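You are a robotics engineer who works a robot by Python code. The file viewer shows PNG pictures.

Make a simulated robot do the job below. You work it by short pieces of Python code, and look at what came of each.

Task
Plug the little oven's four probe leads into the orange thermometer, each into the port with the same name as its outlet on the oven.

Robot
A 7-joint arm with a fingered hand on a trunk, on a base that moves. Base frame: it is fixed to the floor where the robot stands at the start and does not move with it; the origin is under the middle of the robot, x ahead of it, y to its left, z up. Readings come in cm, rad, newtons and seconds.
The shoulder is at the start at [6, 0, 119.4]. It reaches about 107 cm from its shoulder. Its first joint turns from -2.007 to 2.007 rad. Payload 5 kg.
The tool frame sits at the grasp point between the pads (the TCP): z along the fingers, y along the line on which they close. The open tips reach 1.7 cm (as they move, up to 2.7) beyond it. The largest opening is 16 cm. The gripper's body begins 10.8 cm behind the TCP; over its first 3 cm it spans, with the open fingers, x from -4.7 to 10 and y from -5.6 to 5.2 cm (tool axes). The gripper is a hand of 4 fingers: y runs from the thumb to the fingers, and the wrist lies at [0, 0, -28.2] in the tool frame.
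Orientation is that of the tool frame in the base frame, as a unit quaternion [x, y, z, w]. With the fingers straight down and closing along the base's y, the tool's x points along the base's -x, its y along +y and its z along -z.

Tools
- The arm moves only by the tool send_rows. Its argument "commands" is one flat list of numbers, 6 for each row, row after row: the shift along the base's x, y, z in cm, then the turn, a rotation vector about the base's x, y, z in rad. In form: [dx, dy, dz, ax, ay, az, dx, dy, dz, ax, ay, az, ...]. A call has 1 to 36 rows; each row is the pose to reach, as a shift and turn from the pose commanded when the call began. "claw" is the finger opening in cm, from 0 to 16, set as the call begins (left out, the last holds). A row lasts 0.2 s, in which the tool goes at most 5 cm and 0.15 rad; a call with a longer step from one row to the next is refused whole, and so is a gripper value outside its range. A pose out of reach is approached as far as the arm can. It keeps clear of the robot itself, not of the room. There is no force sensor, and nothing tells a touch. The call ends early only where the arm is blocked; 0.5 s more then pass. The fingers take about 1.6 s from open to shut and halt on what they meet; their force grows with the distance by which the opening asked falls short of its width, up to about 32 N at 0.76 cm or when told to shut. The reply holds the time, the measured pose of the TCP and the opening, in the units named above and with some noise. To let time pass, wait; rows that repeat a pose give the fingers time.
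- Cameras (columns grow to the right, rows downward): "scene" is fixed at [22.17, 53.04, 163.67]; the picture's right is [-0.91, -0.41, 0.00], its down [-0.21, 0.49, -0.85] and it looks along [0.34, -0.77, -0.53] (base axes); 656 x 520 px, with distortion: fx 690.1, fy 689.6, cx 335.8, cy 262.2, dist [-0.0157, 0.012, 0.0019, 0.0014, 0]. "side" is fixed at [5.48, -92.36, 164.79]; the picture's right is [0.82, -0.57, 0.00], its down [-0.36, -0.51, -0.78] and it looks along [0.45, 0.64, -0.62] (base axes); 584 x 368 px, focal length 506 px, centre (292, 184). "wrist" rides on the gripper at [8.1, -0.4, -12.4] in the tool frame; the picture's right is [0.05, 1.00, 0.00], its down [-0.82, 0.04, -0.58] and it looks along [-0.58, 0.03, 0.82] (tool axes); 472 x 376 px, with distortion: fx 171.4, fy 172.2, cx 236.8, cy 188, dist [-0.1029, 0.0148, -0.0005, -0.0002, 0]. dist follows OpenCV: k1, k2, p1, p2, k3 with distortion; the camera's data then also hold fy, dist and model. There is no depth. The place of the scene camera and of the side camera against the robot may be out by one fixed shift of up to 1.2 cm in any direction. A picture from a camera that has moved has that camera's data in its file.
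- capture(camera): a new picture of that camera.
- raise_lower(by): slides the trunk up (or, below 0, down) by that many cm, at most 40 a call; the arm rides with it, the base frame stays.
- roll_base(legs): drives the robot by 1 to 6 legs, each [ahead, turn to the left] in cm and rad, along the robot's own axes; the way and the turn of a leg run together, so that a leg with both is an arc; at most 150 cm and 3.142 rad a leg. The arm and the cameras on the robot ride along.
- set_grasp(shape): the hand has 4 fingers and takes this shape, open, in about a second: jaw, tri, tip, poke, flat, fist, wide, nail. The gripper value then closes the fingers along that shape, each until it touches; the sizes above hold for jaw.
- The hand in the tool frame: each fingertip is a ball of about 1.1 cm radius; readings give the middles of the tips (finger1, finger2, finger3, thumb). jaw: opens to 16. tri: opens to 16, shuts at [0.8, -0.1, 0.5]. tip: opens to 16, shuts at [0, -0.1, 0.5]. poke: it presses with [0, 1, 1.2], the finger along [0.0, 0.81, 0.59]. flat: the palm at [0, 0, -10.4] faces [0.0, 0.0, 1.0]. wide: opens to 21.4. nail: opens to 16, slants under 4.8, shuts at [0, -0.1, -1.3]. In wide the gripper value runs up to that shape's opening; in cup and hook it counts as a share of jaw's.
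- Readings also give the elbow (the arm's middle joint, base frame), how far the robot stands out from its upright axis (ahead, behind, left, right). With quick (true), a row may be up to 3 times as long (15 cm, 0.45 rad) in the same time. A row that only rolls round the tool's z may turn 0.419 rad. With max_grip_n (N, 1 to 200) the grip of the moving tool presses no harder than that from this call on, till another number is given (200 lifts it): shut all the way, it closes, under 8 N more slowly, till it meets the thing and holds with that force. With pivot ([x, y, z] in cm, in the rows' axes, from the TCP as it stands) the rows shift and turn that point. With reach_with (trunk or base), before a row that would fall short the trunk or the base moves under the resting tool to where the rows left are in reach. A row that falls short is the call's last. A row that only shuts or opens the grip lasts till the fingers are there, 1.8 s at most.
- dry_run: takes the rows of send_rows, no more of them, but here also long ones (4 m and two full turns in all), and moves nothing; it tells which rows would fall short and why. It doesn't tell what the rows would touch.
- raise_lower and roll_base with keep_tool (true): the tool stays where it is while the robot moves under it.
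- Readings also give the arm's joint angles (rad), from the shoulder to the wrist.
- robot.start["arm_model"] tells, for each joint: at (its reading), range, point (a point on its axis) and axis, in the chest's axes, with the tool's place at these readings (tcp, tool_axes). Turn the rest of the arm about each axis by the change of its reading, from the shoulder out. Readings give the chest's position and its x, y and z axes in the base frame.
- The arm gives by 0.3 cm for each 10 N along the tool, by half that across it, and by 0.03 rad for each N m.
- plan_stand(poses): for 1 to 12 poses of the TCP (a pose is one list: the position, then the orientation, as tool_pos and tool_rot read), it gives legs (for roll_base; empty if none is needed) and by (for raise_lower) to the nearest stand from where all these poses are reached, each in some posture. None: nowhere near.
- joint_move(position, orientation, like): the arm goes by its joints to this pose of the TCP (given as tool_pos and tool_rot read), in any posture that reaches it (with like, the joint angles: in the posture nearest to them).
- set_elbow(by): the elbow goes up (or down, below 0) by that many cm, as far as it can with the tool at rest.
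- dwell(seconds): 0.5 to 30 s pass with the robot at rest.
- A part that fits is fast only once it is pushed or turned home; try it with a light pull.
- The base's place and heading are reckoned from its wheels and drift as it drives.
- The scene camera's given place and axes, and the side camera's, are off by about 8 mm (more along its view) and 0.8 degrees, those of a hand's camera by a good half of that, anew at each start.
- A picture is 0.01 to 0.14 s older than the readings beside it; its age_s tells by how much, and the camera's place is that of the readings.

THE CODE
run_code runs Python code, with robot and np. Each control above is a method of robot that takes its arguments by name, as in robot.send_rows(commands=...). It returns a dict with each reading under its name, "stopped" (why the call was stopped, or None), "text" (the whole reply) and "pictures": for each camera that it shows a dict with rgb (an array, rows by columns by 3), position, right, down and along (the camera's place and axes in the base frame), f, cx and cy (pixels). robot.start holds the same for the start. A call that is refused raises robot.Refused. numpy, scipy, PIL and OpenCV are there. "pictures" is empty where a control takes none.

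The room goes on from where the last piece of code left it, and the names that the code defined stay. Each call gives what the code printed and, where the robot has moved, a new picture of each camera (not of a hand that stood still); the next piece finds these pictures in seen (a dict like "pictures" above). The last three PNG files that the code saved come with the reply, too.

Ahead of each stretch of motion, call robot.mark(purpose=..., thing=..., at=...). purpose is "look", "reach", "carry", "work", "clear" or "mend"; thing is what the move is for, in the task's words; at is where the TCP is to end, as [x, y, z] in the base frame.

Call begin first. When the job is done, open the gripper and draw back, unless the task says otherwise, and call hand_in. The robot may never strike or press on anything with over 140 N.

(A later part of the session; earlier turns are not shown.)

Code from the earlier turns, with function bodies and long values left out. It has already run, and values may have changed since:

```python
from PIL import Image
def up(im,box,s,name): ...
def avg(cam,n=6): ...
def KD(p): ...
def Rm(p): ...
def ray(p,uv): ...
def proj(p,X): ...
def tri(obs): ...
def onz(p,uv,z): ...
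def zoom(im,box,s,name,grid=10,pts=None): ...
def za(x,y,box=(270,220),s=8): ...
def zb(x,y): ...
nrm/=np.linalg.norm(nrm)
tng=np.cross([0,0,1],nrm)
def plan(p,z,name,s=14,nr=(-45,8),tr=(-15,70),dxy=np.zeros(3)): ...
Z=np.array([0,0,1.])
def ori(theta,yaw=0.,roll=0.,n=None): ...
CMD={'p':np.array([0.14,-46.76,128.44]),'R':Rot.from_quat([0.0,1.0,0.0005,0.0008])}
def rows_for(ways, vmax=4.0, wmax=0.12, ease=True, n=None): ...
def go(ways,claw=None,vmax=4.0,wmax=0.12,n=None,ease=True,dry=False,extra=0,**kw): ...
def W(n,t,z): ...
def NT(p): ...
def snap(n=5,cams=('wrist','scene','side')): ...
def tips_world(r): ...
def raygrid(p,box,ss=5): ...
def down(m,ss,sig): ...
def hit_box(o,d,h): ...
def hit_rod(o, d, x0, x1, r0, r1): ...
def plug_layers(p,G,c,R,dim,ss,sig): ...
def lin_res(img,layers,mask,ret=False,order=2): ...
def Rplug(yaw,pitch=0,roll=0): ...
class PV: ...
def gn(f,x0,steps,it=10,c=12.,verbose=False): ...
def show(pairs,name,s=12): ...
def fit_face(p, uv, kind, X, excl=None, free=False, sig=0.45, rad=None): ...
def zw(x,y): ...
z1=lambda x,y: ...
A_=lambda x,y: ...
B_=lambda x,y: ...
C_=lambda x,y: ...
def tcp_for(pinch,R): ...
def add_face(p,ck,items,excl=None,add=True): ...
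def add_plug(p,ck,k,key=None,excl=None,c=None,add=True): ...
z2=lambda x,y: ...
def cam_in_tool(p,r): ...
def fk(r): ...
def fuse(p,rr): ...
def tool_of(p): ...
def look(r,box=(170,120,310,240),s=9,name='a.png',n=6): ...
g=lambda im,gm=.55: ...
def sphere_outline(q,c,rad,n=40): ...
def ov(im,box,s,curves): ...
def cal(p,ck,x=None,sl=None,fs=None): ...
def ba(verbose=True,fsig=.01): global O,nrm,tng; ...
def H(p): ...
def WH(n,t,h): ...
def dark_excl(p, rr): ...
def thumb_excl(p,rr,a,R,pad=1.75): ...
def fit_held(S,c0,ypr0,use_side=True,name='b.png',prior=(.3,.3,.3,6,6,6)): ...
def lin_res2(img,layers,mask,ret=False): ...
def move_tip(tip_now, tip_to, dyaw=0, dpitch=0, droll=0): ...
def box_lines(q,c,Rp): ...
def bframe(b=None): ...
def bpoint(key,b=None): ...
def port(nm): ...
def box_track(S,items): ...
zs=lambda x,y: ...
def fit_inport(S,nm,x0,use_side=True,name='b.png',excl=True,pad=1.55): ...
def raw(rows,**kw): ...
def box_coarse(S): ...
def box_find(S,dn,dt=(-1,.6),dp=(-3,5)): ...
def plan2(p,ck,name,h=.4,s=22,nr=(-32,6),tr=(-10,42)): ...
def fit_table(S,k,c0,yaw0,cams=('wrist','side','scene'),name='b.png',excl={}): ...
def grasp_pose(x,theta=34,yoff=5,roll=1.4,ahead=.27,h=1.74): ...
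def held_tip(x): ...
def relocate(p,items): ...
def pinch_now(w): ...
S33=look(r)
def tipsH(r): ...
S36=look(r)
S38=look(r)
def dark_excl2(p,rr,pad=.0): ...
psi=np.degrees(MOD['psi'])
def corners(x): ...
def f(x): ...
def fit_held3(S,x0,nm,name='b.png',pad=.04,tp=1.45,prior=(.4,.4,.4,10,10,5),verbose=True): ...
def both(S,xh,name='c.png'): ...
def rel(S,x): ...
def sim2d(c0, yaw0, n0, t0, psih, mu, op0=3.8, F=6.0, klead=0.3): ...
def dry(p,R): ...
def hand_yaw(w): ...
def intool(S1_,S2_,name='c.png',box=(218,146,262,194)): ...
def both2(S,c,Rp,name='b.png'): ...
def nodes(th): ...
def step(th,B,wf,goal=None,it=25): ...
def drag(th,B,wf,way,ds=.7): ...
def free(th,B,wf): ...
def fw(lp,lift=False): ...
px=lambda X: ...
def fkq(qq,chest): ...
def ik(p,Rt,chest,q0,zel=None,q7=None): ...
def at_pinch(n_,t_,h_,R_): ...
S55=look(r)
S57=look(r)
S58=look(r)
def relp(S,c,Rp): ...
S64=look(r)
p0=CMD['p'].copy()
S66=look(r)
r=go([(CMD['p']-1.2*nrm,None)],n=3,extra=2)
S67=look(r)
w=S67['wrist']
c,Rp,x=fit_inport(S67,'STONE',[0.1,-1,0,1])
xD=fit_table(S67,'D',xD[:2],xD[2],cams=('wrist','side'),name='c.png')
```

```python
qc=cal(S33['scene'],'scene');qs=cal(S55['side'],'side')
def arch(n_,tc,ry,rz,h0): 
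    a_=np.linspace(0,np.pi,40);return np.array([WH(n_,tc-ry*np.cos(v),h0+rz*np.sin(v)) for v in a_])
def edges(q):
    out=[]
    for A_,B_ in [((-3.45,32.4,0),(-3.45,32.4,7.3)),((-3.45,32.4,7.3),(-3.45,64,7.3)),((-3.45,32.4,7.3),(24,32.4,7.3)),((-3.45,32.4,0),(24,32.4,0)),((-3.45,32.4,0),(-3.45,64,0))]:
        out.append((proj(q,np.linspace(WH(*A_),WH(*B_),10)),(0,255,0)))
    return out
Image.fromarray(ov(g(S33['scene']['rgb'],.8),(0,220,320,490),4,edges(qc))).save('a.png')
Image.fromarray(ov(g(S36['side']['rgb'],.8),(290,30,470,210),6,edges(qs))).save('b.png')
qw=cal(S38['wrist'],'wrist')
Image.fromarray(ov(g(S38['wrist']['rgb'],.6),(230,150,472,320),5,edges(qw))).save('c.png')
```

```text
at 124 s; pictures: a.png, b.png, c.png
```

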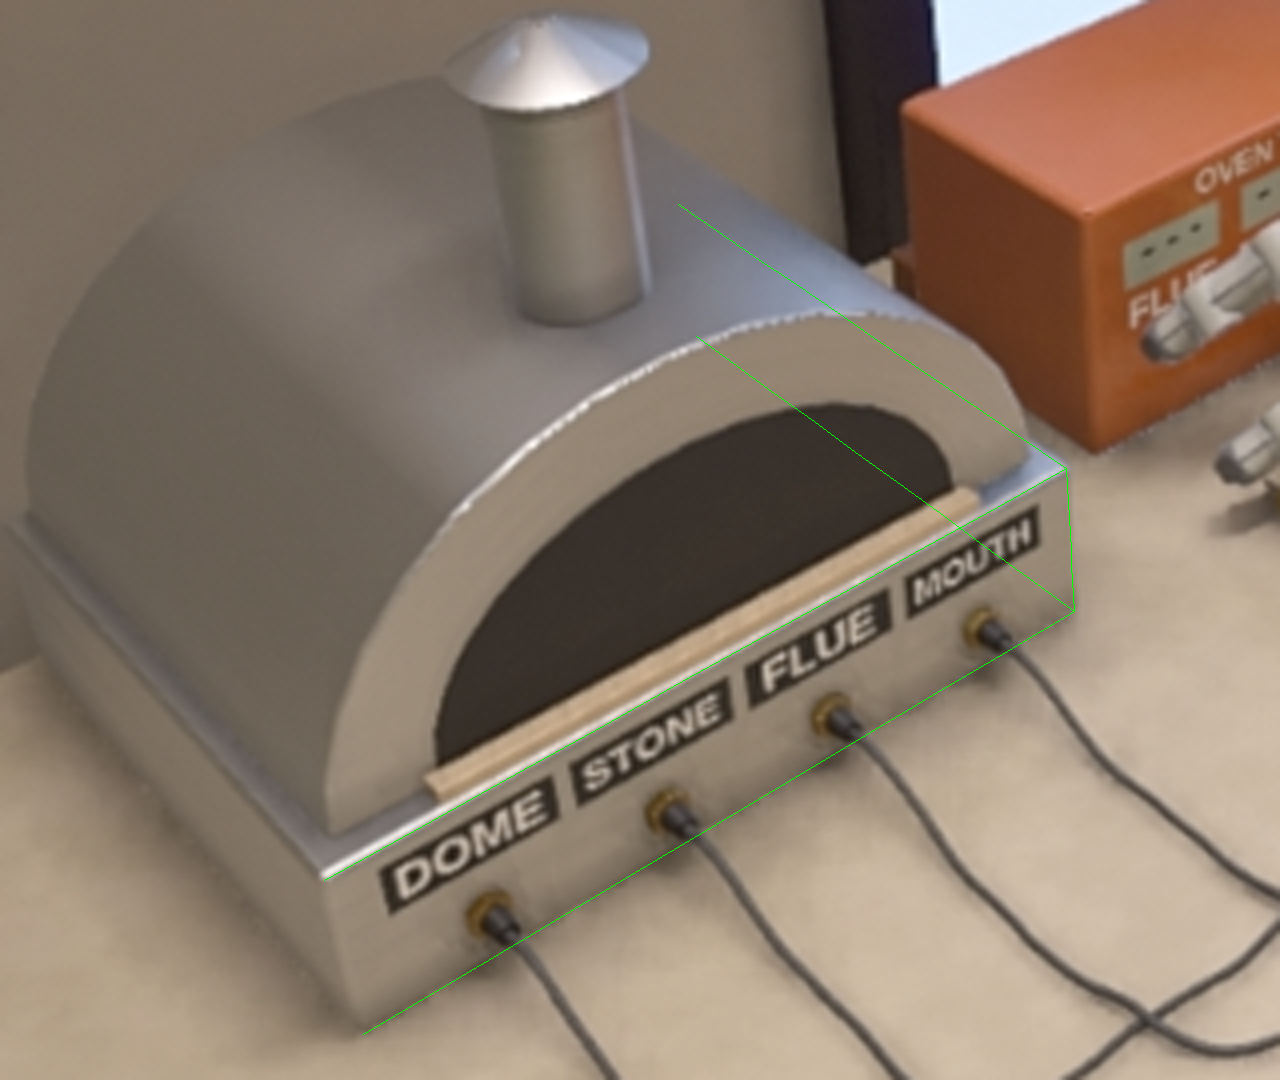

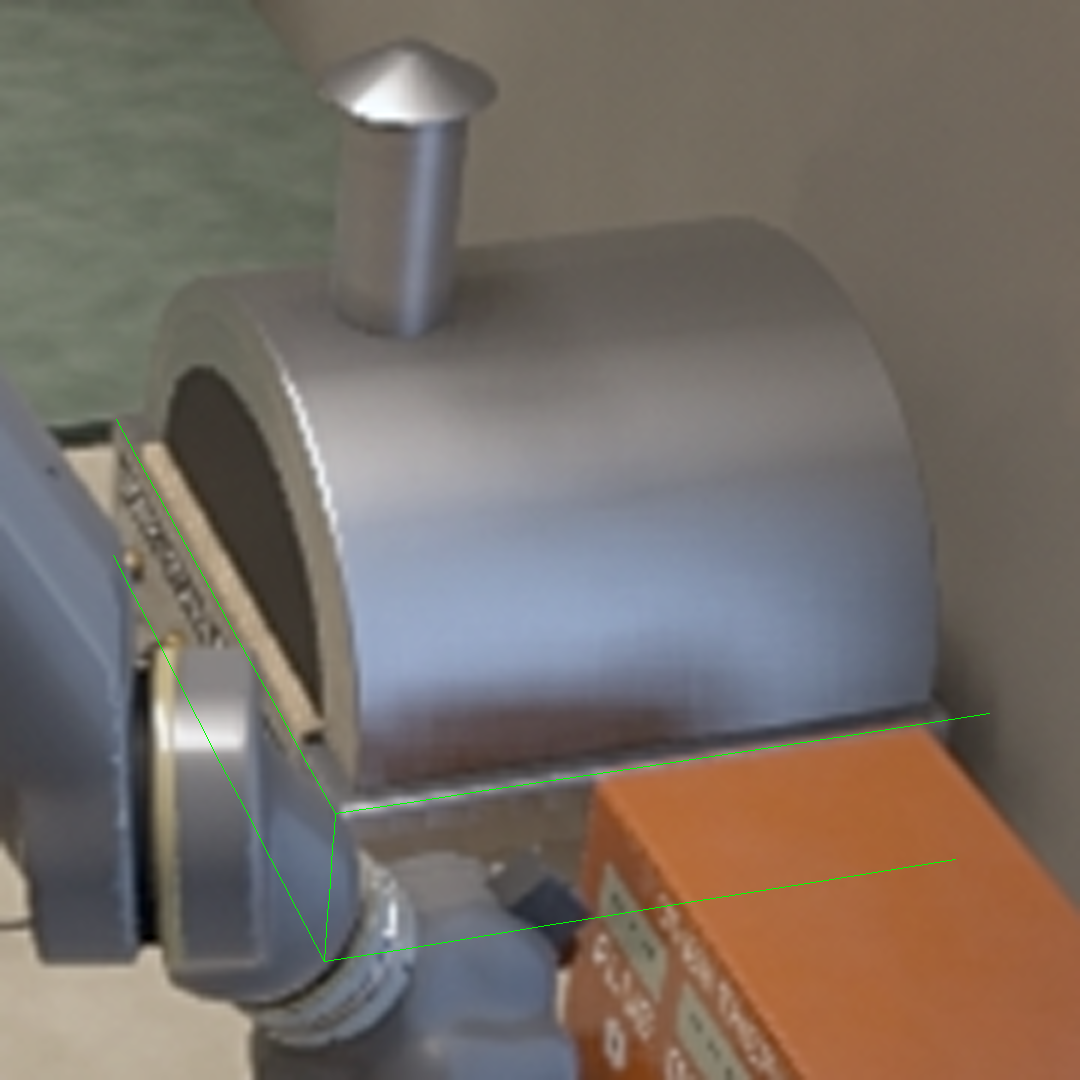

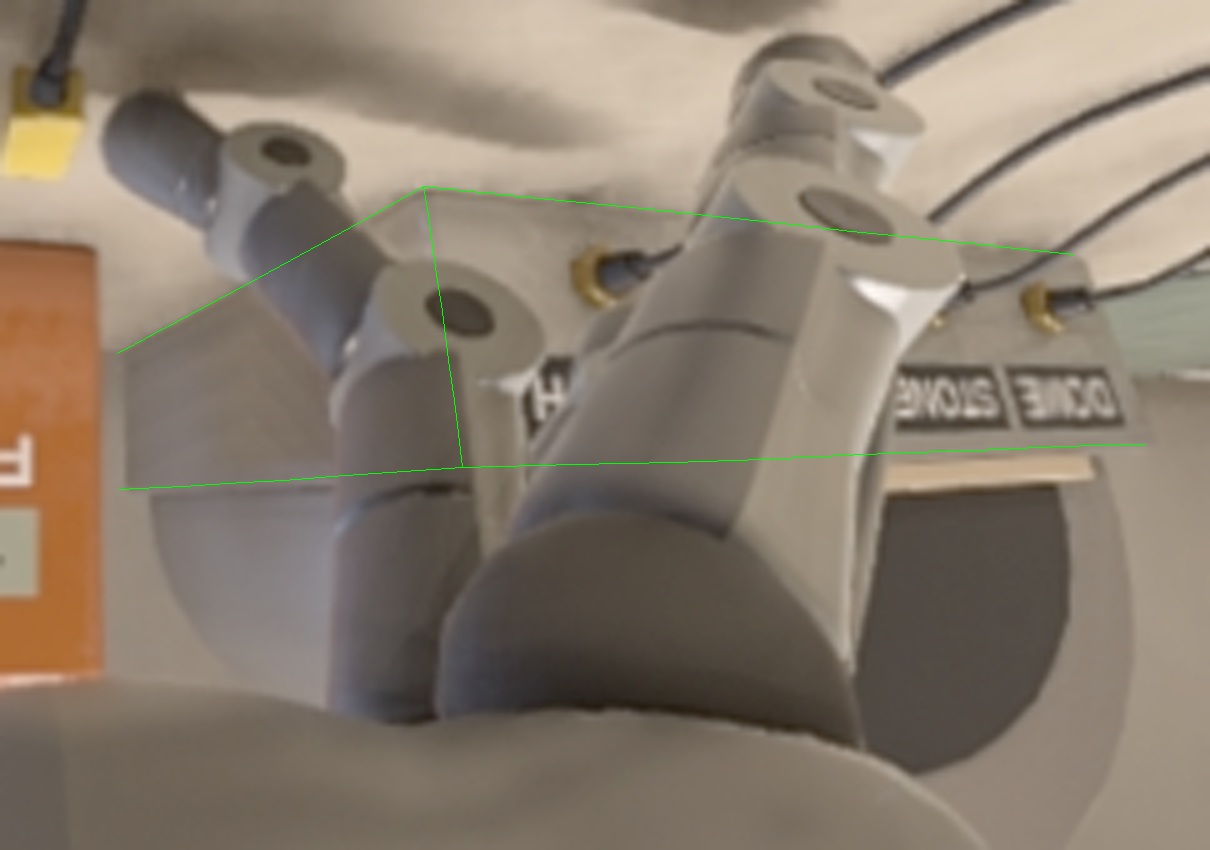

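```python
def clear(p):
    n_,t_,h_=p
    db=np.linalg.norm([max(-3.45-n_,0),max(32.4-t_,0),max(h_-7.3,0)])
    a_=np.linspace(0,np.pi/2,200);de=np.hypot(48.2-14.9*np.cos(a_)-t_,7.3+13*np.sin(a_)-h_).min()
    dd=np.hypot(max(-2.0-n_,0),de)
    dx=np.linalg.norm([max(3.4-n_,0),max(t_-25.1,0),max(h_-12.5,0)])
    dp=np.linalg.norm([max(-.6-n_,0),max(t_-14.44,0),max(h_-4.8,0)])
    return dict(oven=min(db,dd),box=dx,dome=dp)
PARTS={'open':[((3,12.45,-1.45),1.02),((-3,12.45,-1.45),1.02),((3,11.5,-3.9),1.3),((-3,11.5,-3.9),1.3),((0,-4.5,-1.3),1.4),((0,-5.9,-3.9),1.55)],
       'sq':[((3,10.3,0),1.02),((-3,10.3,0),1.02),((-3,9.5,.5),1.02),((-3,9.9,-2.6),1.3),((-3,7.6,-5.9),1.35),((0,-4.0,-1.3),1.4),((0,-5.6,-3.9),1.55)]}
for nm_,pin,th,yw,rl in [('hang',(-.05,20.6,5.0),21,3.5,13),('regrip',(-.55,20.3,3.8),45,11,14),('home',(.5,20.57,4.2),39,7.5,14),('home',(.5,20.57,4.2),39,7.5,12)]:
    R_=ori(th,yw,rl);p_=tcp_for(WH(*pin),R_)
    for k,v in PARTS.items():
        cl=[{a:b-rad for a,b in clear(H(p_+R_.apply(f_))).items()} for f_,rad in v]
        print(nm_,rl,k,{a:round(min(c_[a] for c_ in cl),2) for a in cl[0]})
    for ze in (118,108):
        q_,P,cst=ik(p_,R_,np.array([0,0,120.]),np.array(r['joint angles']),zel=ze);print('   ',q_.round(2),'elbow',H(P[1]).round(0),round(cst,4))
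```

```text
hang 13 open {'oven': np.float64(0.44), 'box': np.float64(2.4), 'dome': np.float64(0.19)}
hang 13 sq {'oven': np.float64(0.81), 'box': np.float64(2.36), 'dome': np.float64(0.67)}
    [-0.13  1.63 -1.61  1.53  1.4   2.    3.02] elbow [-33.  46.  30.] 0.0
    [-0.06  1.92 -1.94  1.53  1.52  2.38  2.97] elbow [-34.  43.  20.] 0.0
regrip 14 open {'oven': np.float64(1.12), 'box': np.float64(2.89), 'dome': np.float64(-0.32)}
regrip 14 sq {'oven': np.float64(1.76), 'box': np.float64(2.99), 'dome': np.float64(0.16)}
    [-0.18  1.61 -1.4   1.82  1.84  1.91  2.65] elbow [-34.  48.  30.] 0.0
    [-0.2   1.89 -1.62  1.82  1.96  2.14  2.77] elbow [-36.  47.  20.] 0.0
home 14 open {'oven': np.float64(0.16), 'box': np.float64(2.0), 'dome': np.float64(-0.08)}
home 14 sq {'oven': np.float64(0.88), 'box': np.float64(2.06), 'dome': np.float64(0.03)}
    [-0.19  1.61 -1.46  1.75  1.75  1.86  2.82] elbow [-34.  48.  30.] 0.0
    [-0.18  1.9  -1.7   1.75  1.87  2.12  2.9 ] elbow [-36.  47.  20.] 0.0
home 12 open {'oven': np.float64(0.15), 'box': np.float64(2.0), 'dome': np.float64(-0.07)}
home 12 sq {'oven': np.float64(0.85), 'box': np.float64(2.06), 'dome': np.float64(0.22)}
    [-0.21  1.61 -1.47  1.77  1.77  1.83  2.82] elbow [-35.  49.  30.] 0.0
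    [-0.2   1.9  -1.7   1.77  1.88  2.08  2.91] elbow [-36.  48.  20.] 0.0
at 124 s; pictures: none, as the robot has not moved
```

```python
PINCH=np.array([0,0,.5])
axD=np.array([np.cos(np.radians(-3.5)),np.sin(np.radians(-3.5))]);pD=np.array([-6.99,-1.96])-0.88*axD
pg,Rg=at_pinch(pD[0],pD[1]+0.08,1.84,ori(21,-3,1.0));print(H(pg))
robot.mark(purpose='clear',thing='STONE probe plug',at=[float(v) for v in WH(-0.9,0,6.7)])
r=go([(CMD['p']+0.25*nrm,None)],claw=2.3,n=1,extra=2)
robot.mark(purpose='reach',thing='FLUE probe plug',at=[float(v) for v in pg])
r=go([(WH(-0.9,0,6.7),None),(WH(-5.5,-1.7,6.5),ori(27,0,2)),(pg+2.2*Z,Rg),(pg,Rg)],vmax=2.0,wmax=.1,extra=1)
S68=look(r);w=S68['wrist'];relocate(w,['d4'])
xD=fit_table(S68,'D',xD[:2],xD[2],cams=('wrist',),name='b.png',excl={'wrist':dark_excl2(w,w['rd'],.05)})
rel(S68,[xD[0],xD[1],.585,xD[2],0,0]);print('hand yaw',hand_yaw(w),r['elbow'],r['joint angles'])
```

```text
[-8.048 -1.825  1.84 ]
rows 3 t 125.6 stopped None pos [59.69, -53.75, 92.74] err(n,t,z) [-0.049 -0.064 -0.051] rot err [ 0.001 -0.001 -0.002] open 2.19 tips [[2.97, 12.38, -1.54], [-0.05, 2.19, 0.68], [-2.96, 12.24, -1.26], [0.01, -2.48, 0.4]]
rows 11 t 128.0 stopped None pos [51.49, -52.6, 90.02] err(n,t,z) [ 0.009 -0.019  0.011] rot err [-0.002  0.001  0.004] open 2.19 tips [[3.01, 12.55, -1.37], [-0.05, 2.19, 0.68], [-2.96, 12.24, -1.26], [0.01, -2.48, 0.4]]
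res [-0.026  0.042] tcp [-7.948 -1.931  2.08 ] cmd [-8.048 -1.825  1.84 ] tips [array([-10.618,  10.764,   2.445]), array([-7.548,  0.25 ,  1.493]), array([-5.031, 10.147,  4.483]), array([-7.937, -4.41 ,  1.67 ])]
D ('wrist',) [-6.76  -1.934 -2.129] 7.1 rear [-8.259 -1.879  0.585]
  ball 1 ahead of rear 0.56 lat 2.15 above top 0.38
  ball 3 ahead of rear 0.43 lat -2.52 above top 0.49
hand yaw -2.862641666470065 [41.74, -10.11, 108.57] [0.173, 1.895, -1.817, 1.566, 1.555, 2.077, 2.826]
at 128 s; pictures: scene, wrist, side, a.png, b.png
```

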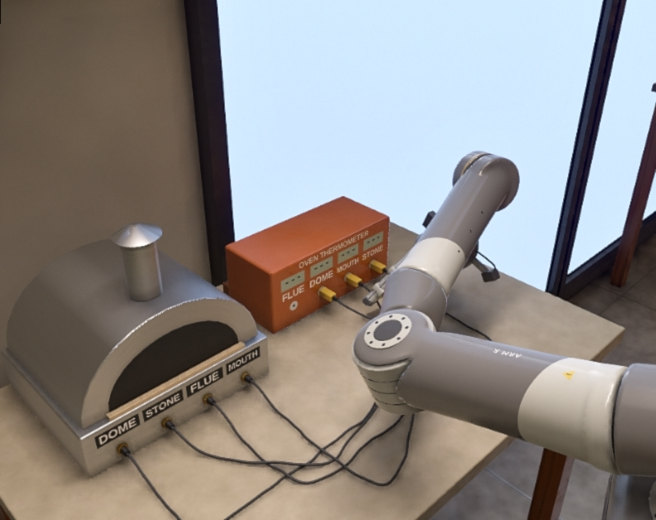

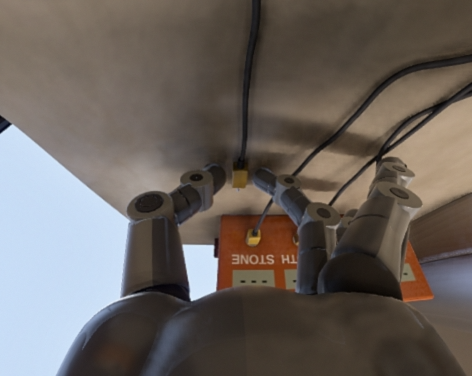

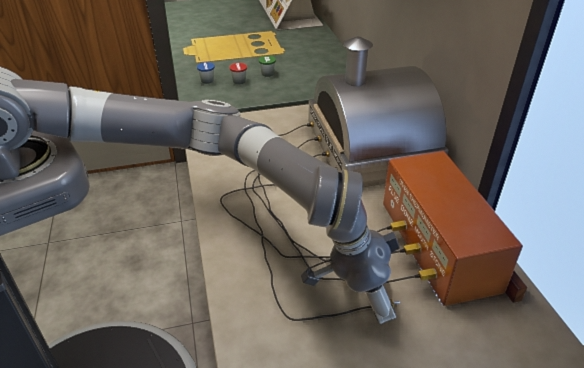

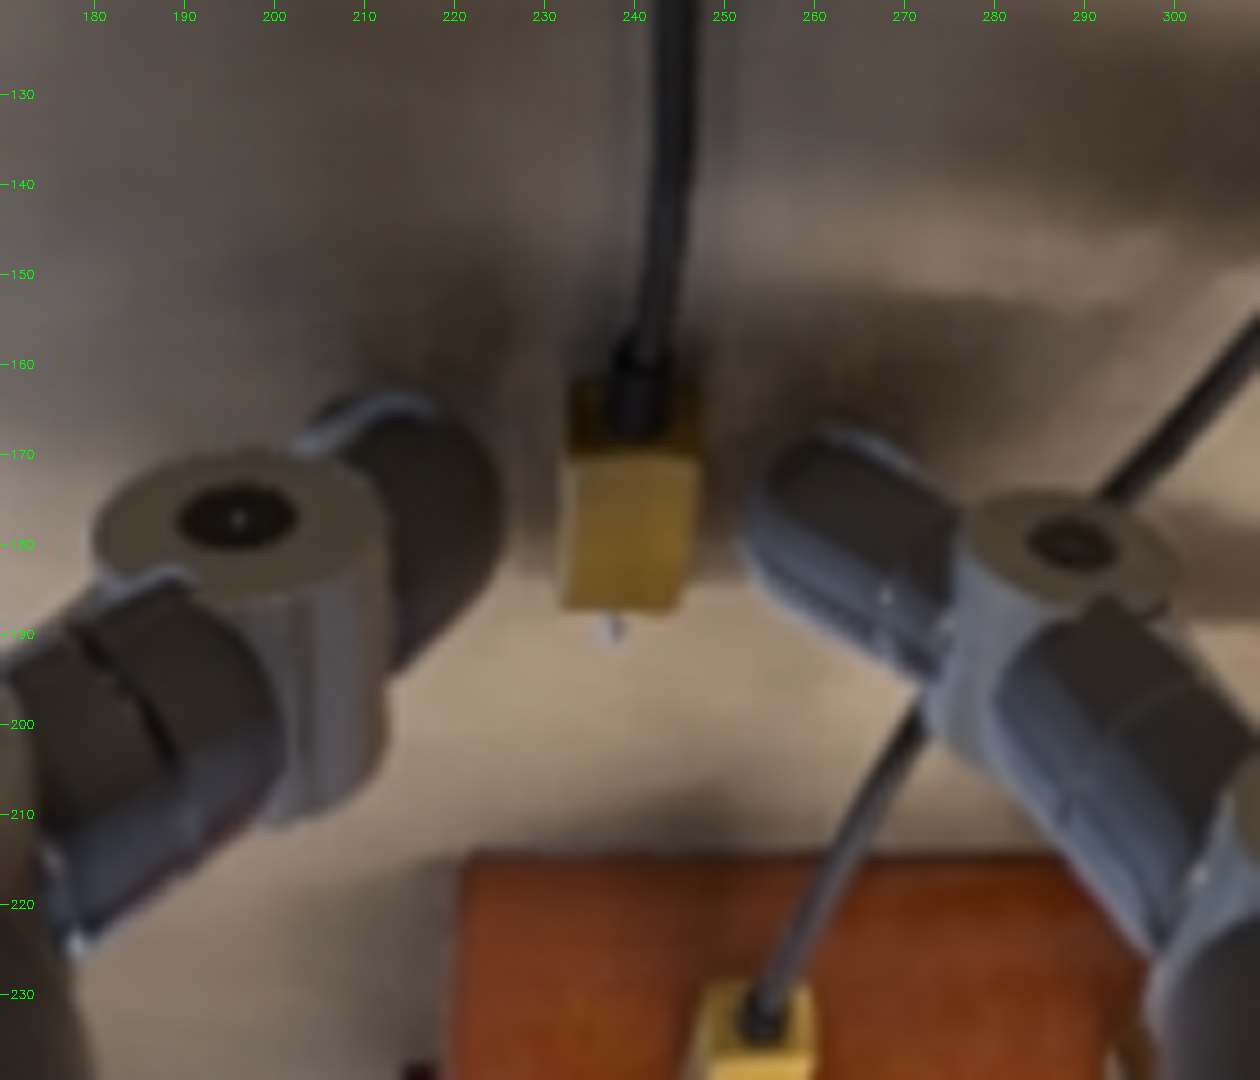

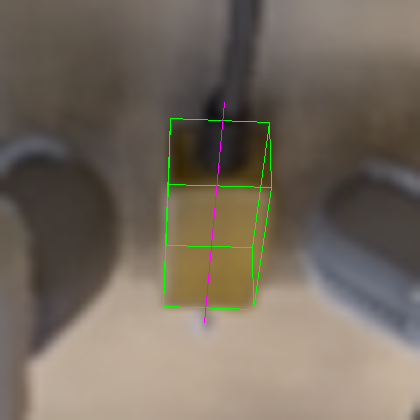

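```python
rows=[np.r_[0.08*tng+dz*Z,0,0,0] for dz in (-.04,-.09,-.15,-.16,-.16)]
r=raw(rows,claw=0,max_grip_n=13)
S69=look(r);w=S69['wrist']
print('reading',H(np.array(r['tool_pos'])));relocate(w,['d4'])
xD=fit_table(S69,'D',xD[:2],xD[2],cams=('wrist',),name='b.png',excl={'wrist':dark_excl2(w,w['rd'],.05)})
rel(S69,[xD[0],xD[1],.585,xD[2],0,0]);print('hand yaw',hand_yaw(w))
intool(S58,S69)
```

```text
t 130.3 None err [-0.041  0.032  0.301] open 0.86 [[3.06, 10.46, -0.02], [0.01, 1.49, 0.61], [-3.01, 9.68, 0.24], [-0.03, -1.73, 0.37]]
reading [-8.089 -1.713  1.981]
res [-0.016  0.042] tcp [-7.997 -1.778  2.074] cmd [-8.048 -1.745  1.68 ] tips [array([-10.316,   8.84 ,   1.259]), array([-7.711, -0.287,  1.539]), array([-4.606,  7.715,  3.171]), array([-7.926, -3.505,  1.696])]
D ('wrist',) [-6.72  -1.898 -3.452] 6.1 rear [-8.217 -1.808  0.585]
  ball 1 ahead of rear 0.42 lat 1.55 above top 0.38
  ball 3 ahead of rear 0.38 lat -1.68 above top 0.47
hand yaw -2.961267114235486
at 130 s; pictures: scene, wrist, side, a.png, b.png, c.png
```

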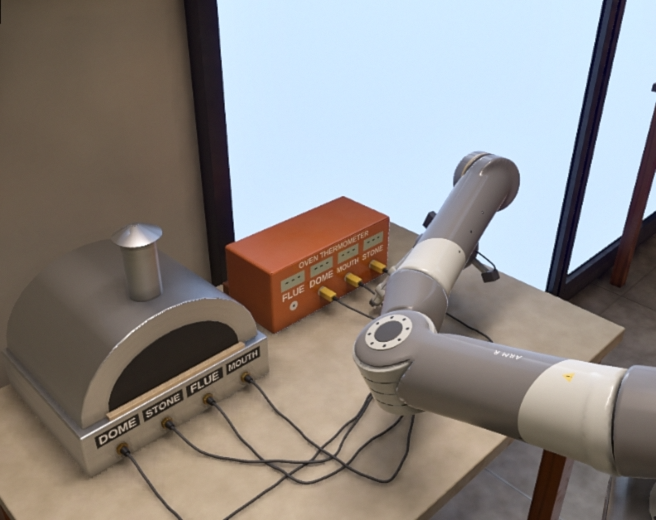

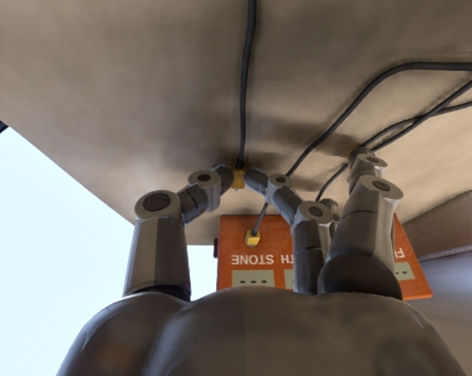

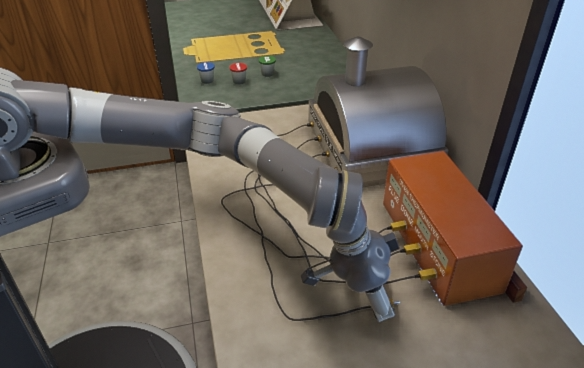

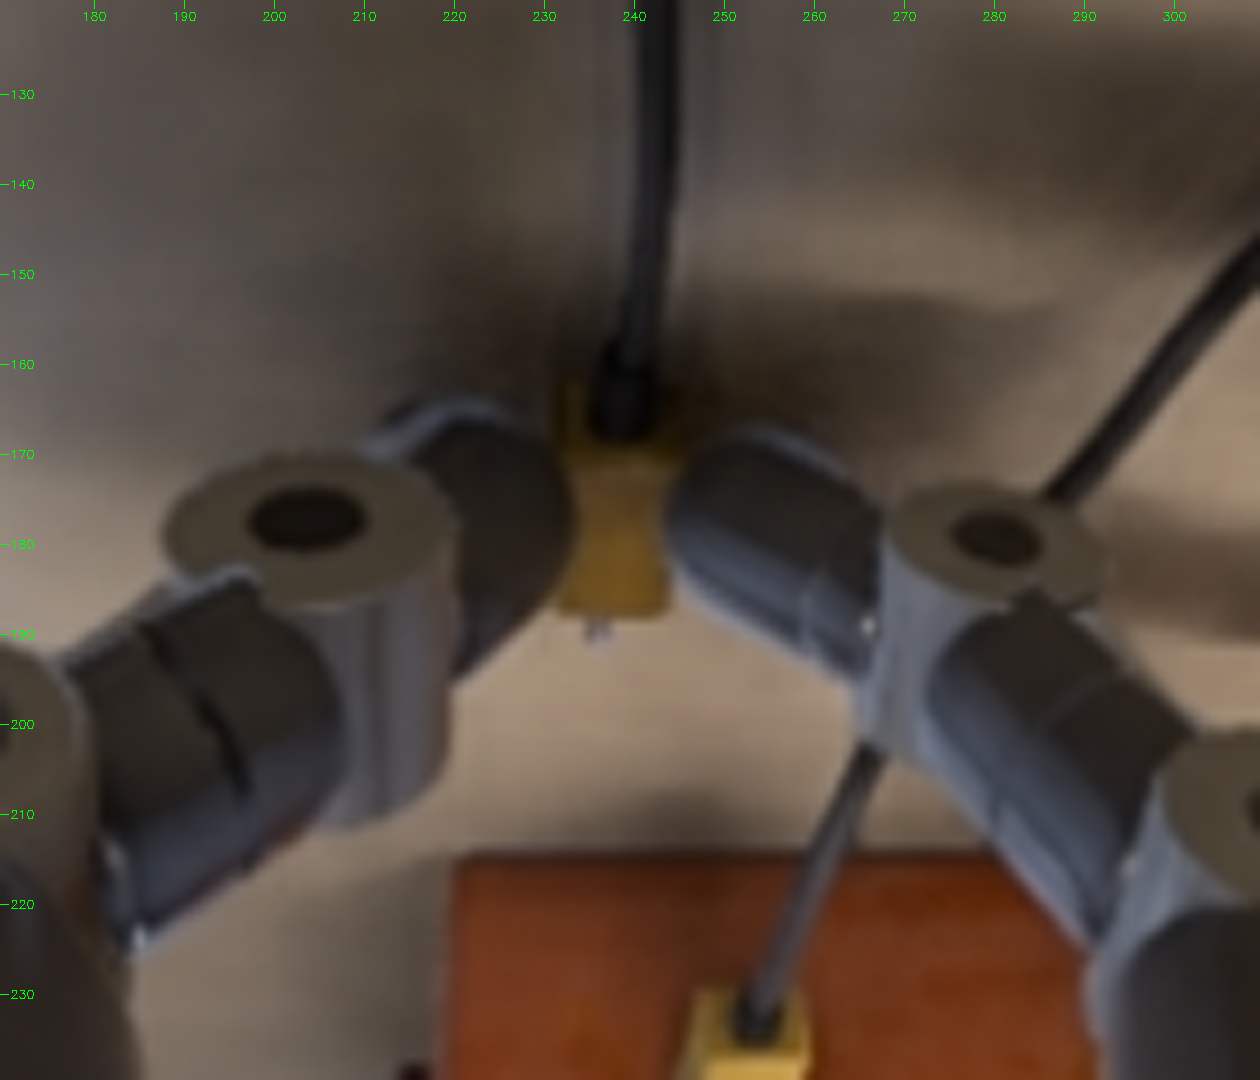

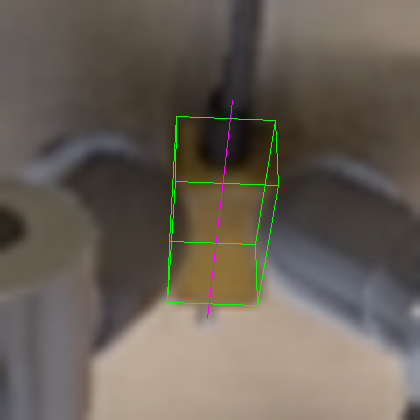

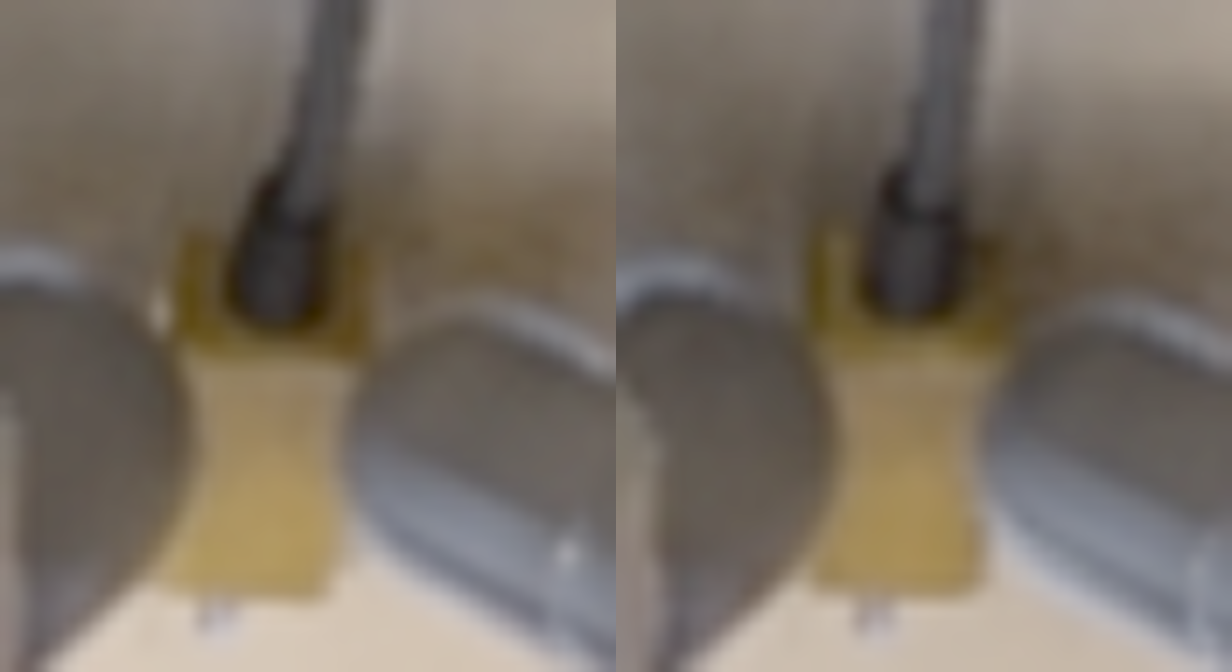

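```python
def edge_res(S,cols):
    w_=S['wrist'];q=cal(w_,'wrist');im=w_['rgb'].astype(float);L=proj(q,np.linspace(WH(3.39,-4,0),WH(3.42,25,0),200));out=[]
    for u in cols:
        v0=np.interp(u,L[:,0],L[:,1]);vs=np.arange(int(v0)-4,int(v0)+6);pr=im[vs,u-1:u+2,1].mean(1);d=-np.diff(pr);k=d.argmax();k0,k1=max(k-1,0),k+2
        out.append((d[k0:k1]*(vs[:-1][k0:k1]+.5)).sum()/d[k0:k1].sum()-v0)
    return np.round(out,2)
print('S58',edge_res(S58,[205,215,225,235,245]),'S57',edge_res(S57,[205,215,225,235,245]),'S69',edge_res(S69,[225,232,240,248,275]))
fit_table(S69,'D',xD[:2],xD[2],cams=('side',),name='b.png',excl={'side':thumb_excl(cal(S69['side'],'side'),r,*tool_of(w),1.6)})
q=cal(w,'wrist');zoom(w['rgb'],(200,220,300,300),10,'c.png',pts=proj(q,[bpoint(k) for k in('d4','pSTONE')]))
```

```text
S58 [1.03 0.82 0.81 1.18 1.03] S57 [0.87 1.08 1.17 0.87 1.04] S69 [1.98 1.97 1.95 1.91 2.13]
D ('side',) [-6.848 -1.933 -2.937] 13.0 rear [-8.346 -1.857  0.585]
at 130 s; pictures: b.png, c.png
```

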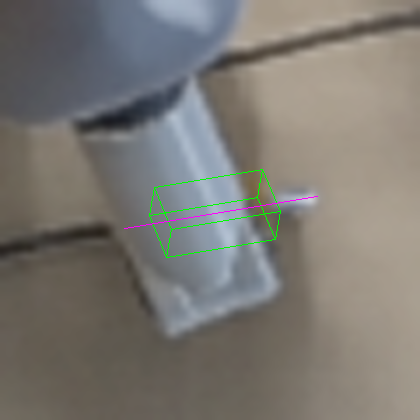

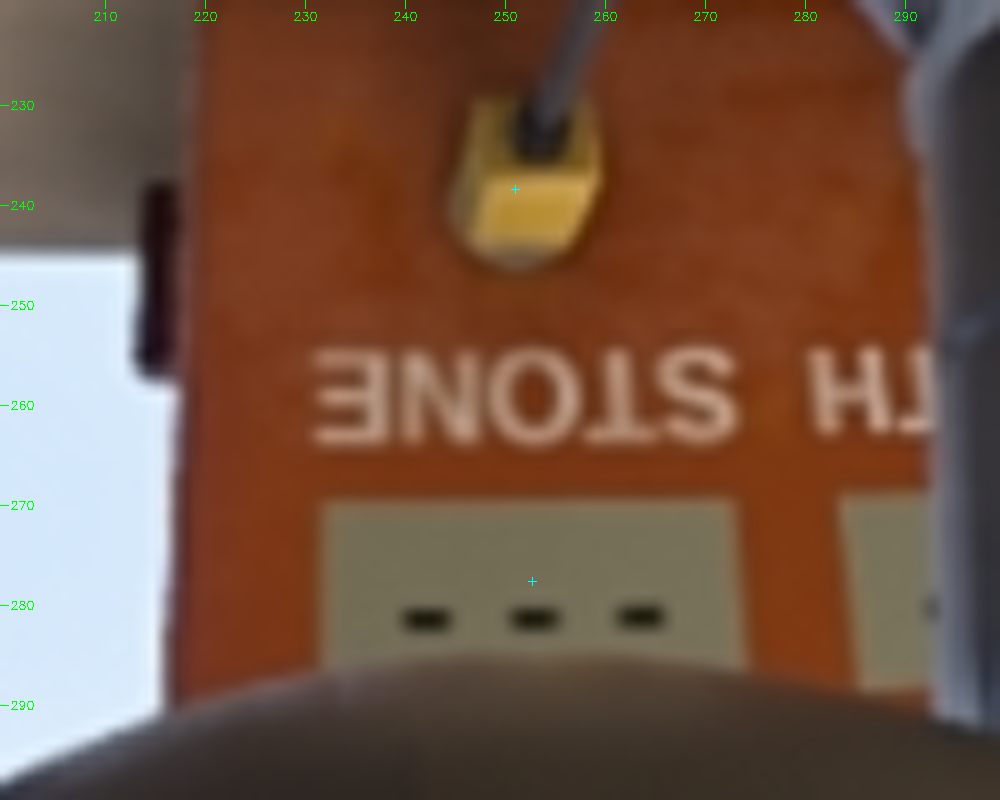

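```python
w['slack'][2]-=0.14;print(edge_res(S69,[225,232,240,248,275]),H(tool_of(w)[0]))
xD=fit_table(S69,'D',[-6.93,-1.92],-3.3,cams=('wrist',),name='b.png',excl={'wrist':dark_excl2(w,w['rd'],.05)})
rel(S69,[xD[0],xD[1],.585,xD[2],0,0])
a,R=tool_of(w);cT=R.T@(WH(xD[0],xD[1],.585)-a);RpT=R.T@Rplug(psi+xD[2]);tipT=cT+RpT[:,0]*2.85;print(tipT)
R1=ori(23.5,4.0,13)
p1=port('FLUE')-0.8*nrm+0.03*Z-R1.apply(tipT)
ax_=R1.apply(RpT[:,0]);print('plug yaw',np.degrees(np.arctan2(ax_@tng,ax_@nrm)),'pitch',np.degrees(np.arcsin(ax_[2])),H(p1))
h0=H(CMD['p']);h1=H(p1)
ways=[(WH(h0[0]+.1,h0[1],4.6),None),(WH(-7.2,2.5,7.8),ori(22,-1,4)),(WH(-5.2,16,8.0),ori(23.5,3.5,12)),(WH(h1[0]-1.2,h1[1]-.3,6.2),R1),(p1,R1)]
print(go(ways,n=12,extra=1,dry=True)['text'][:300]);rw=rows_for(ways,n=12);print(np.linalg.norm(np.diff(np.vstack([np.zeros(6),rw])[:,:3],axis=0),axis=1).round(1))
```

```text
[2.11 2.1  2.09 2.04 2.26] [-8.114 -1.778  2.152]
D ('wrist',) [-6.744 -1.901 -3.693] 6.2 rear [-8.241 -1.804  0.585]
  ball 1 ahead of rear 0.32 lat 1.54 above top 0.46
  ball 3 ahead of rear 0.3 lat -1.68 above top 0.55
[-3.383 -0.128  2.974]
plug yaw 2.719514663056931 pitch 2.291121201857372 [-1.641 20.091  5.592]
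every row is in reach
fingertips at the last pose, as now bent (base frame): [[65.6, -23.6, 95.0], [65.9, -33.1, 93.6], [70.7, -26.4, 96.9], [64.9, -36.0, 93.1]]
[1.4 1.7 2.3 3.  2.7 3.1 3.2 2.9 2.5 2.5 1.8 1.3]
at 130 s; pictures: scene, wrist, side, b.png
```

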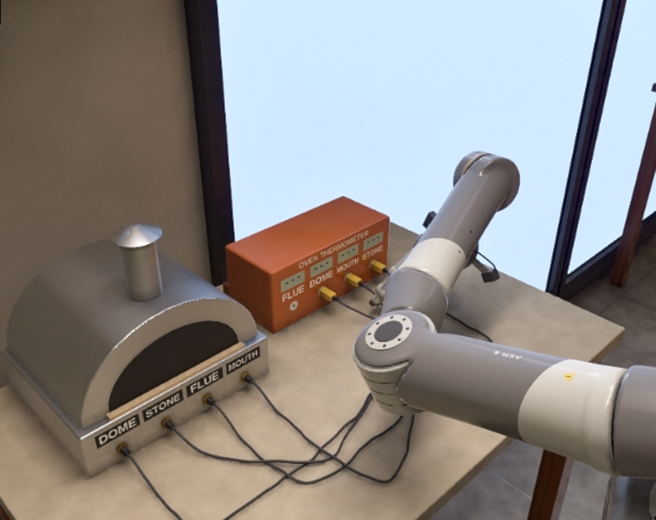

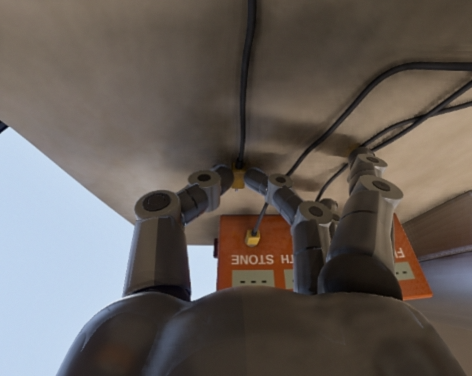

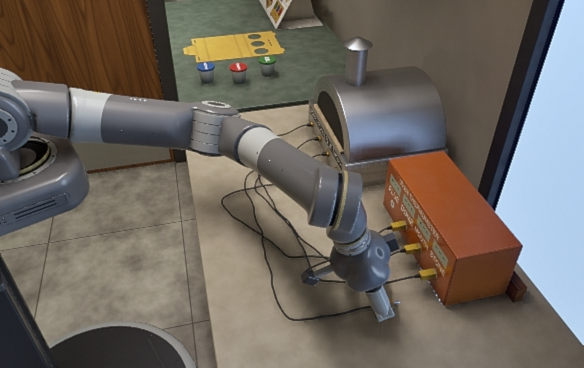

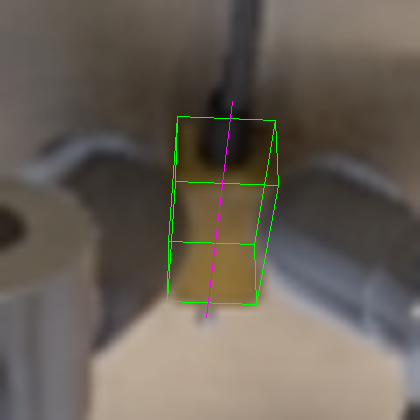

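```python
w['slack'][2]+=0.14
def shift_cam(w,d):
    s0=w['slack'].copy();a0=tool_of(w)[0];J=[]
    for i in range(3):
        w['slack']=s0+np.eye(6)[i]*.1;J.append((tool_of(w)[0]-a0)/.1)
    w['slack']=s0+np.r_[np.linalg.solve(np.array(J).T,d),0,0,0]
shift_cam(w,-0.14*Z);print(edge_res(S69,[225,232,240,248,275]),H(tool_of(w)[0]))
xD=fit_table(S69,'D',[-6.93,-1.92],-3.3,cams=('wrist',),name='b.png',excl={'wrist':dark_excl2(w,w['rd'],.05)})
rel(S69,[xD[0],xD[1],.585,xD[2],0,0])
a,R=tool_of(w);cT=R.T@(WH(xD[0],xD[1],.585)-a);RpT=R.T@Rplug(psi+xD[2]);tipT=cT+RpT[:,0]*2.85;print(tipT)
R1=ori(23.5,4.0,13)
p1=port('FLUE')-0.8*nrm+0.03*Z-R1.apply(tipT);print(H(p1))
```

```text
[1.15 1.14 1.13 1.08 1.31] [-7.997 -1.778  1.934]
D ('wrist',) [-6.932 -1.909 -3.514] 5.9 rear [-8.429 -1.817  0.585]
  ball 1 ahead of rear 0.63 lat 1.57 above top 0.24
  ball 3 ahead of rear 0.6 lat -1.65 above top 0.33
[-3.178 -0.138  2.662]
[-1.333 20.168  5.395]
at 130 s; pictures: b.png
```

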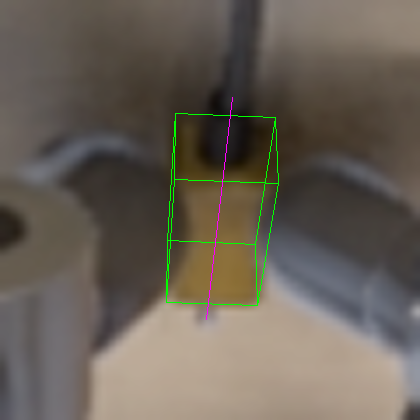

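```python
h0=H(CMD['p']);h1=H(p1)
ways=[(WH(h0[0]+.1,h0[1],4.6),None),(WH(-7.2,2.5,7.8),ori(22,-1,4)),(WH(-5.2,16,8.0),ori(23.5,3.5,12)),(WH(h1[0]-1.2,h1[1]-.3,6.1),R1),(p1,R1)]
robot.mark(purpose='carry',thing='FLUE probe plug to the FLUE port',at=[float(v) for v in p1])
r=go(ways,n=12,extra=1,max_grip_n=9)
S70={'wrist':avg('wrist',2),'side':avg('side',1)};fuse(S70['wrist'],r);w=S70['wrist'];relocate(w,['d1','pFLUE']);print(r['elbow'],r['joint angles'])
intool(S69,S70)
a,R=tool_of(w);print('tip by grip',H(a+R@tipT),'port',H(port('FLUE')))
both2(S70,a+R@cT,R@RpT)
```

```text
rows 13 t 133.3 stopped None pos [65.61, -34.41, 93.41] err(n,t,z) [ 0.048  0.003 -0.154] rot err [ 0.002 -0.002 -0.   ] open 0.86 tips [[3.0, 10.37, 0.01], [0.09, 1.51, 0.77], [-2.89, 10.35, -0.02], [0.03, -1.86, 0.41]]
res [-0.022  0.04   0.056 -0.024] tcp [-1.262 20.134  5.237] cmd [-1.333 20.168  5.395] tips [array([-4.717, 30.297,  6.386]), array([-1.149, 21.784,  4.854]), array([ 0.692, 30.114,  8.712]), array([-1.006, 18.422,  4.442])]
[43.71, 0.68, 110.68] [-0.122, 1.843, -1.798, 1.609, 1.518, 2.244, 2.934]
tip by grip [ 2.699 20.536  4.074] port [ 3.424 20.575  4.19 ]
at 133 s; pictures: scene, wrist, side, c.png, b.png
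```

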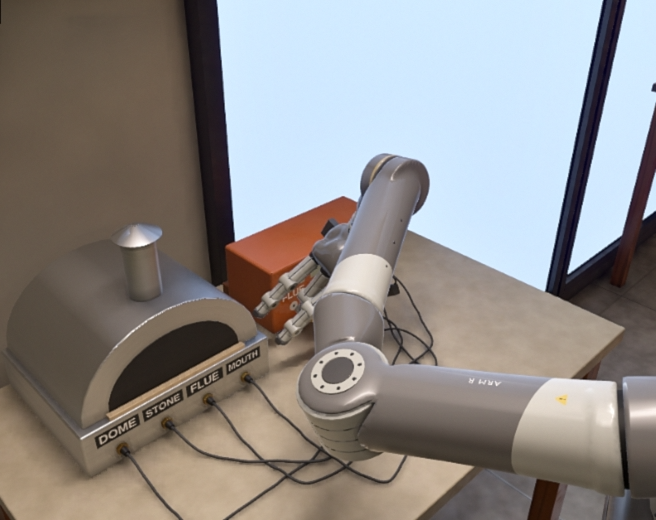

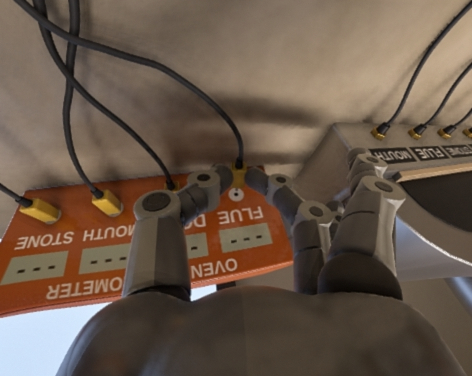

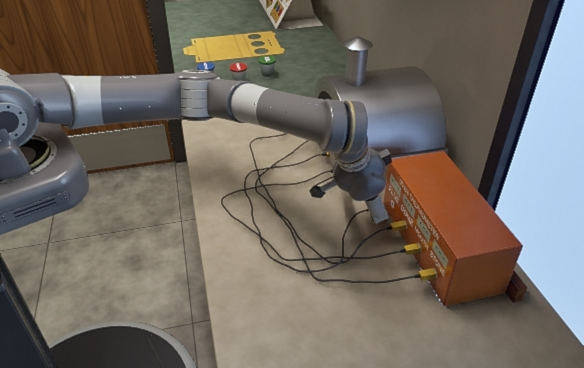

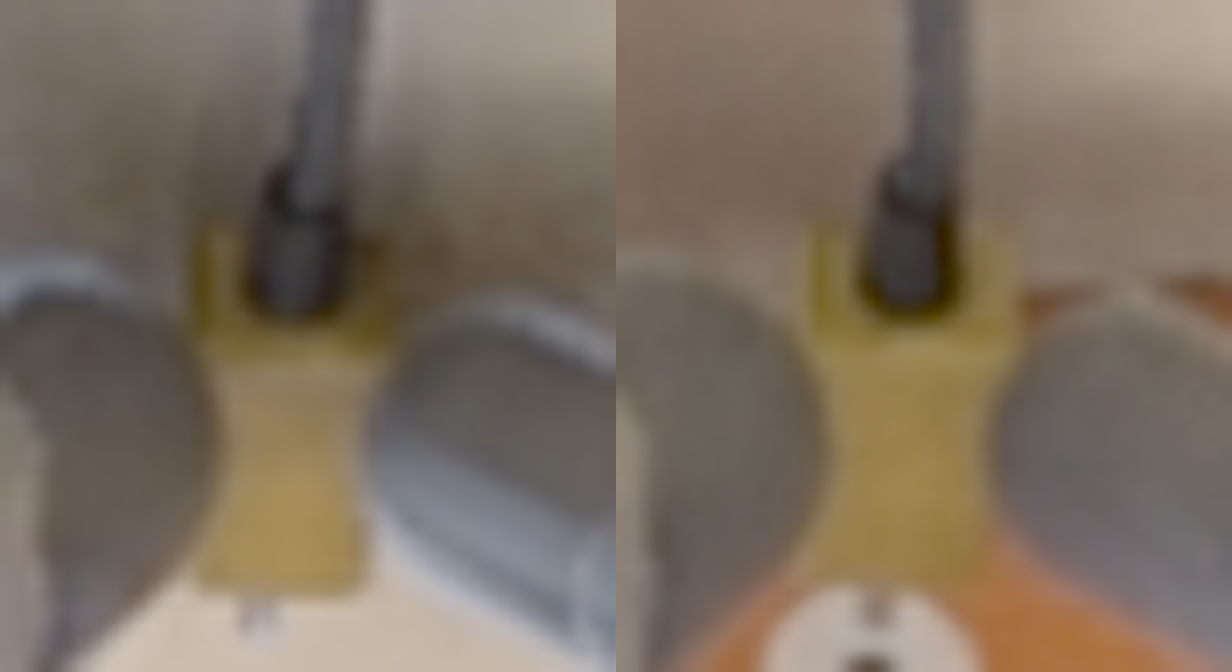

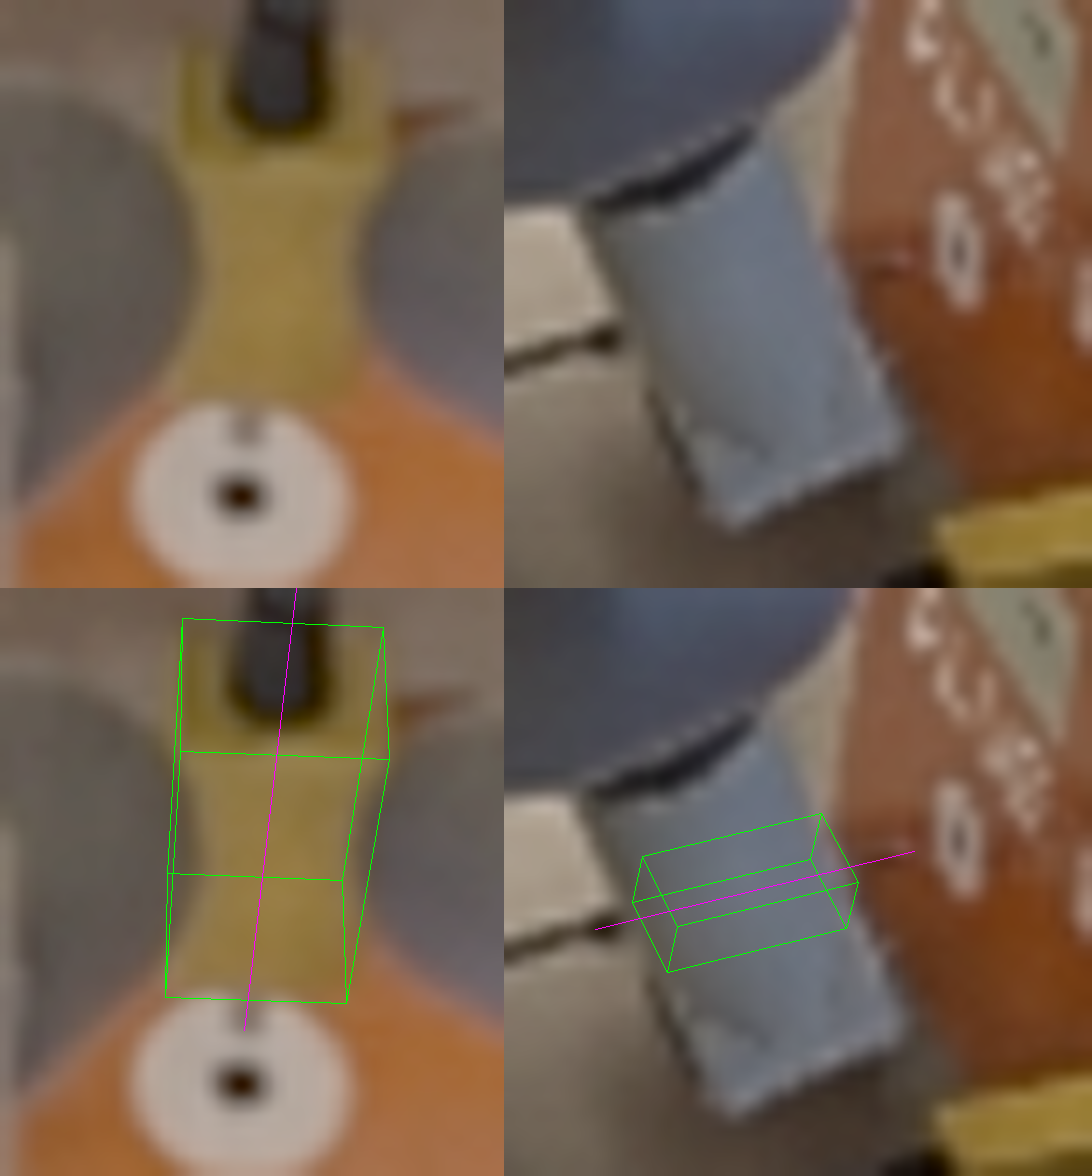

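```python
robot.mark(purpose='carry',thing='FLUE probe plug: pin into the FLUE port',at=[float(v) for v in CMD['p']+1.3*nrm+.1*Z])
r=go([(CMD['p']+0.5*nrm+0.03*tng+0.11*Z,None)],n=2)
S71={'wrist':avg('wrist',2),'side':avg('side',1)};fuse(S71['wrist'],r);w=S71['wrist'];relocate(w,['d1'])
intool(S70,S71)
a,R=tool_of(w);print('tip by grip',H(a+R@tipT),'port',H(port('FLUE')))
both2(S71,a+R@cT,R@RpT)
```

```text
rows 2 t 134.0 stopped None pos [66.17, -34.76, 93.77] err(n,t,z) [ 0.196 -0.156  0.096] rot err [-0.    -0.001 -0.001] open 0.86 tips [[2.94, 10.49, -0.02], [0.09, 1.51, 0.77], [-3.01, 10.34, -0.16], [0.03, -1.86, 0.41]]
res [ 0.031 -0.019] tcp [-0.704 20.187  5.504] cmd [-0.833 20.198  5.505] tips [array([-4.111, 30.461,  6.735]), array([-0.589, 21.837,  5.121]), array([ 1.318, 30.116,  9.153]), array([-0.45 , 18.476,  4.707])]
tip by grip [ 3.257 20.585  4.341] port [ 3.424 20.575  4.19 ]
at 134 s; pictures: scene, wrist, side, c.png, b.png
```

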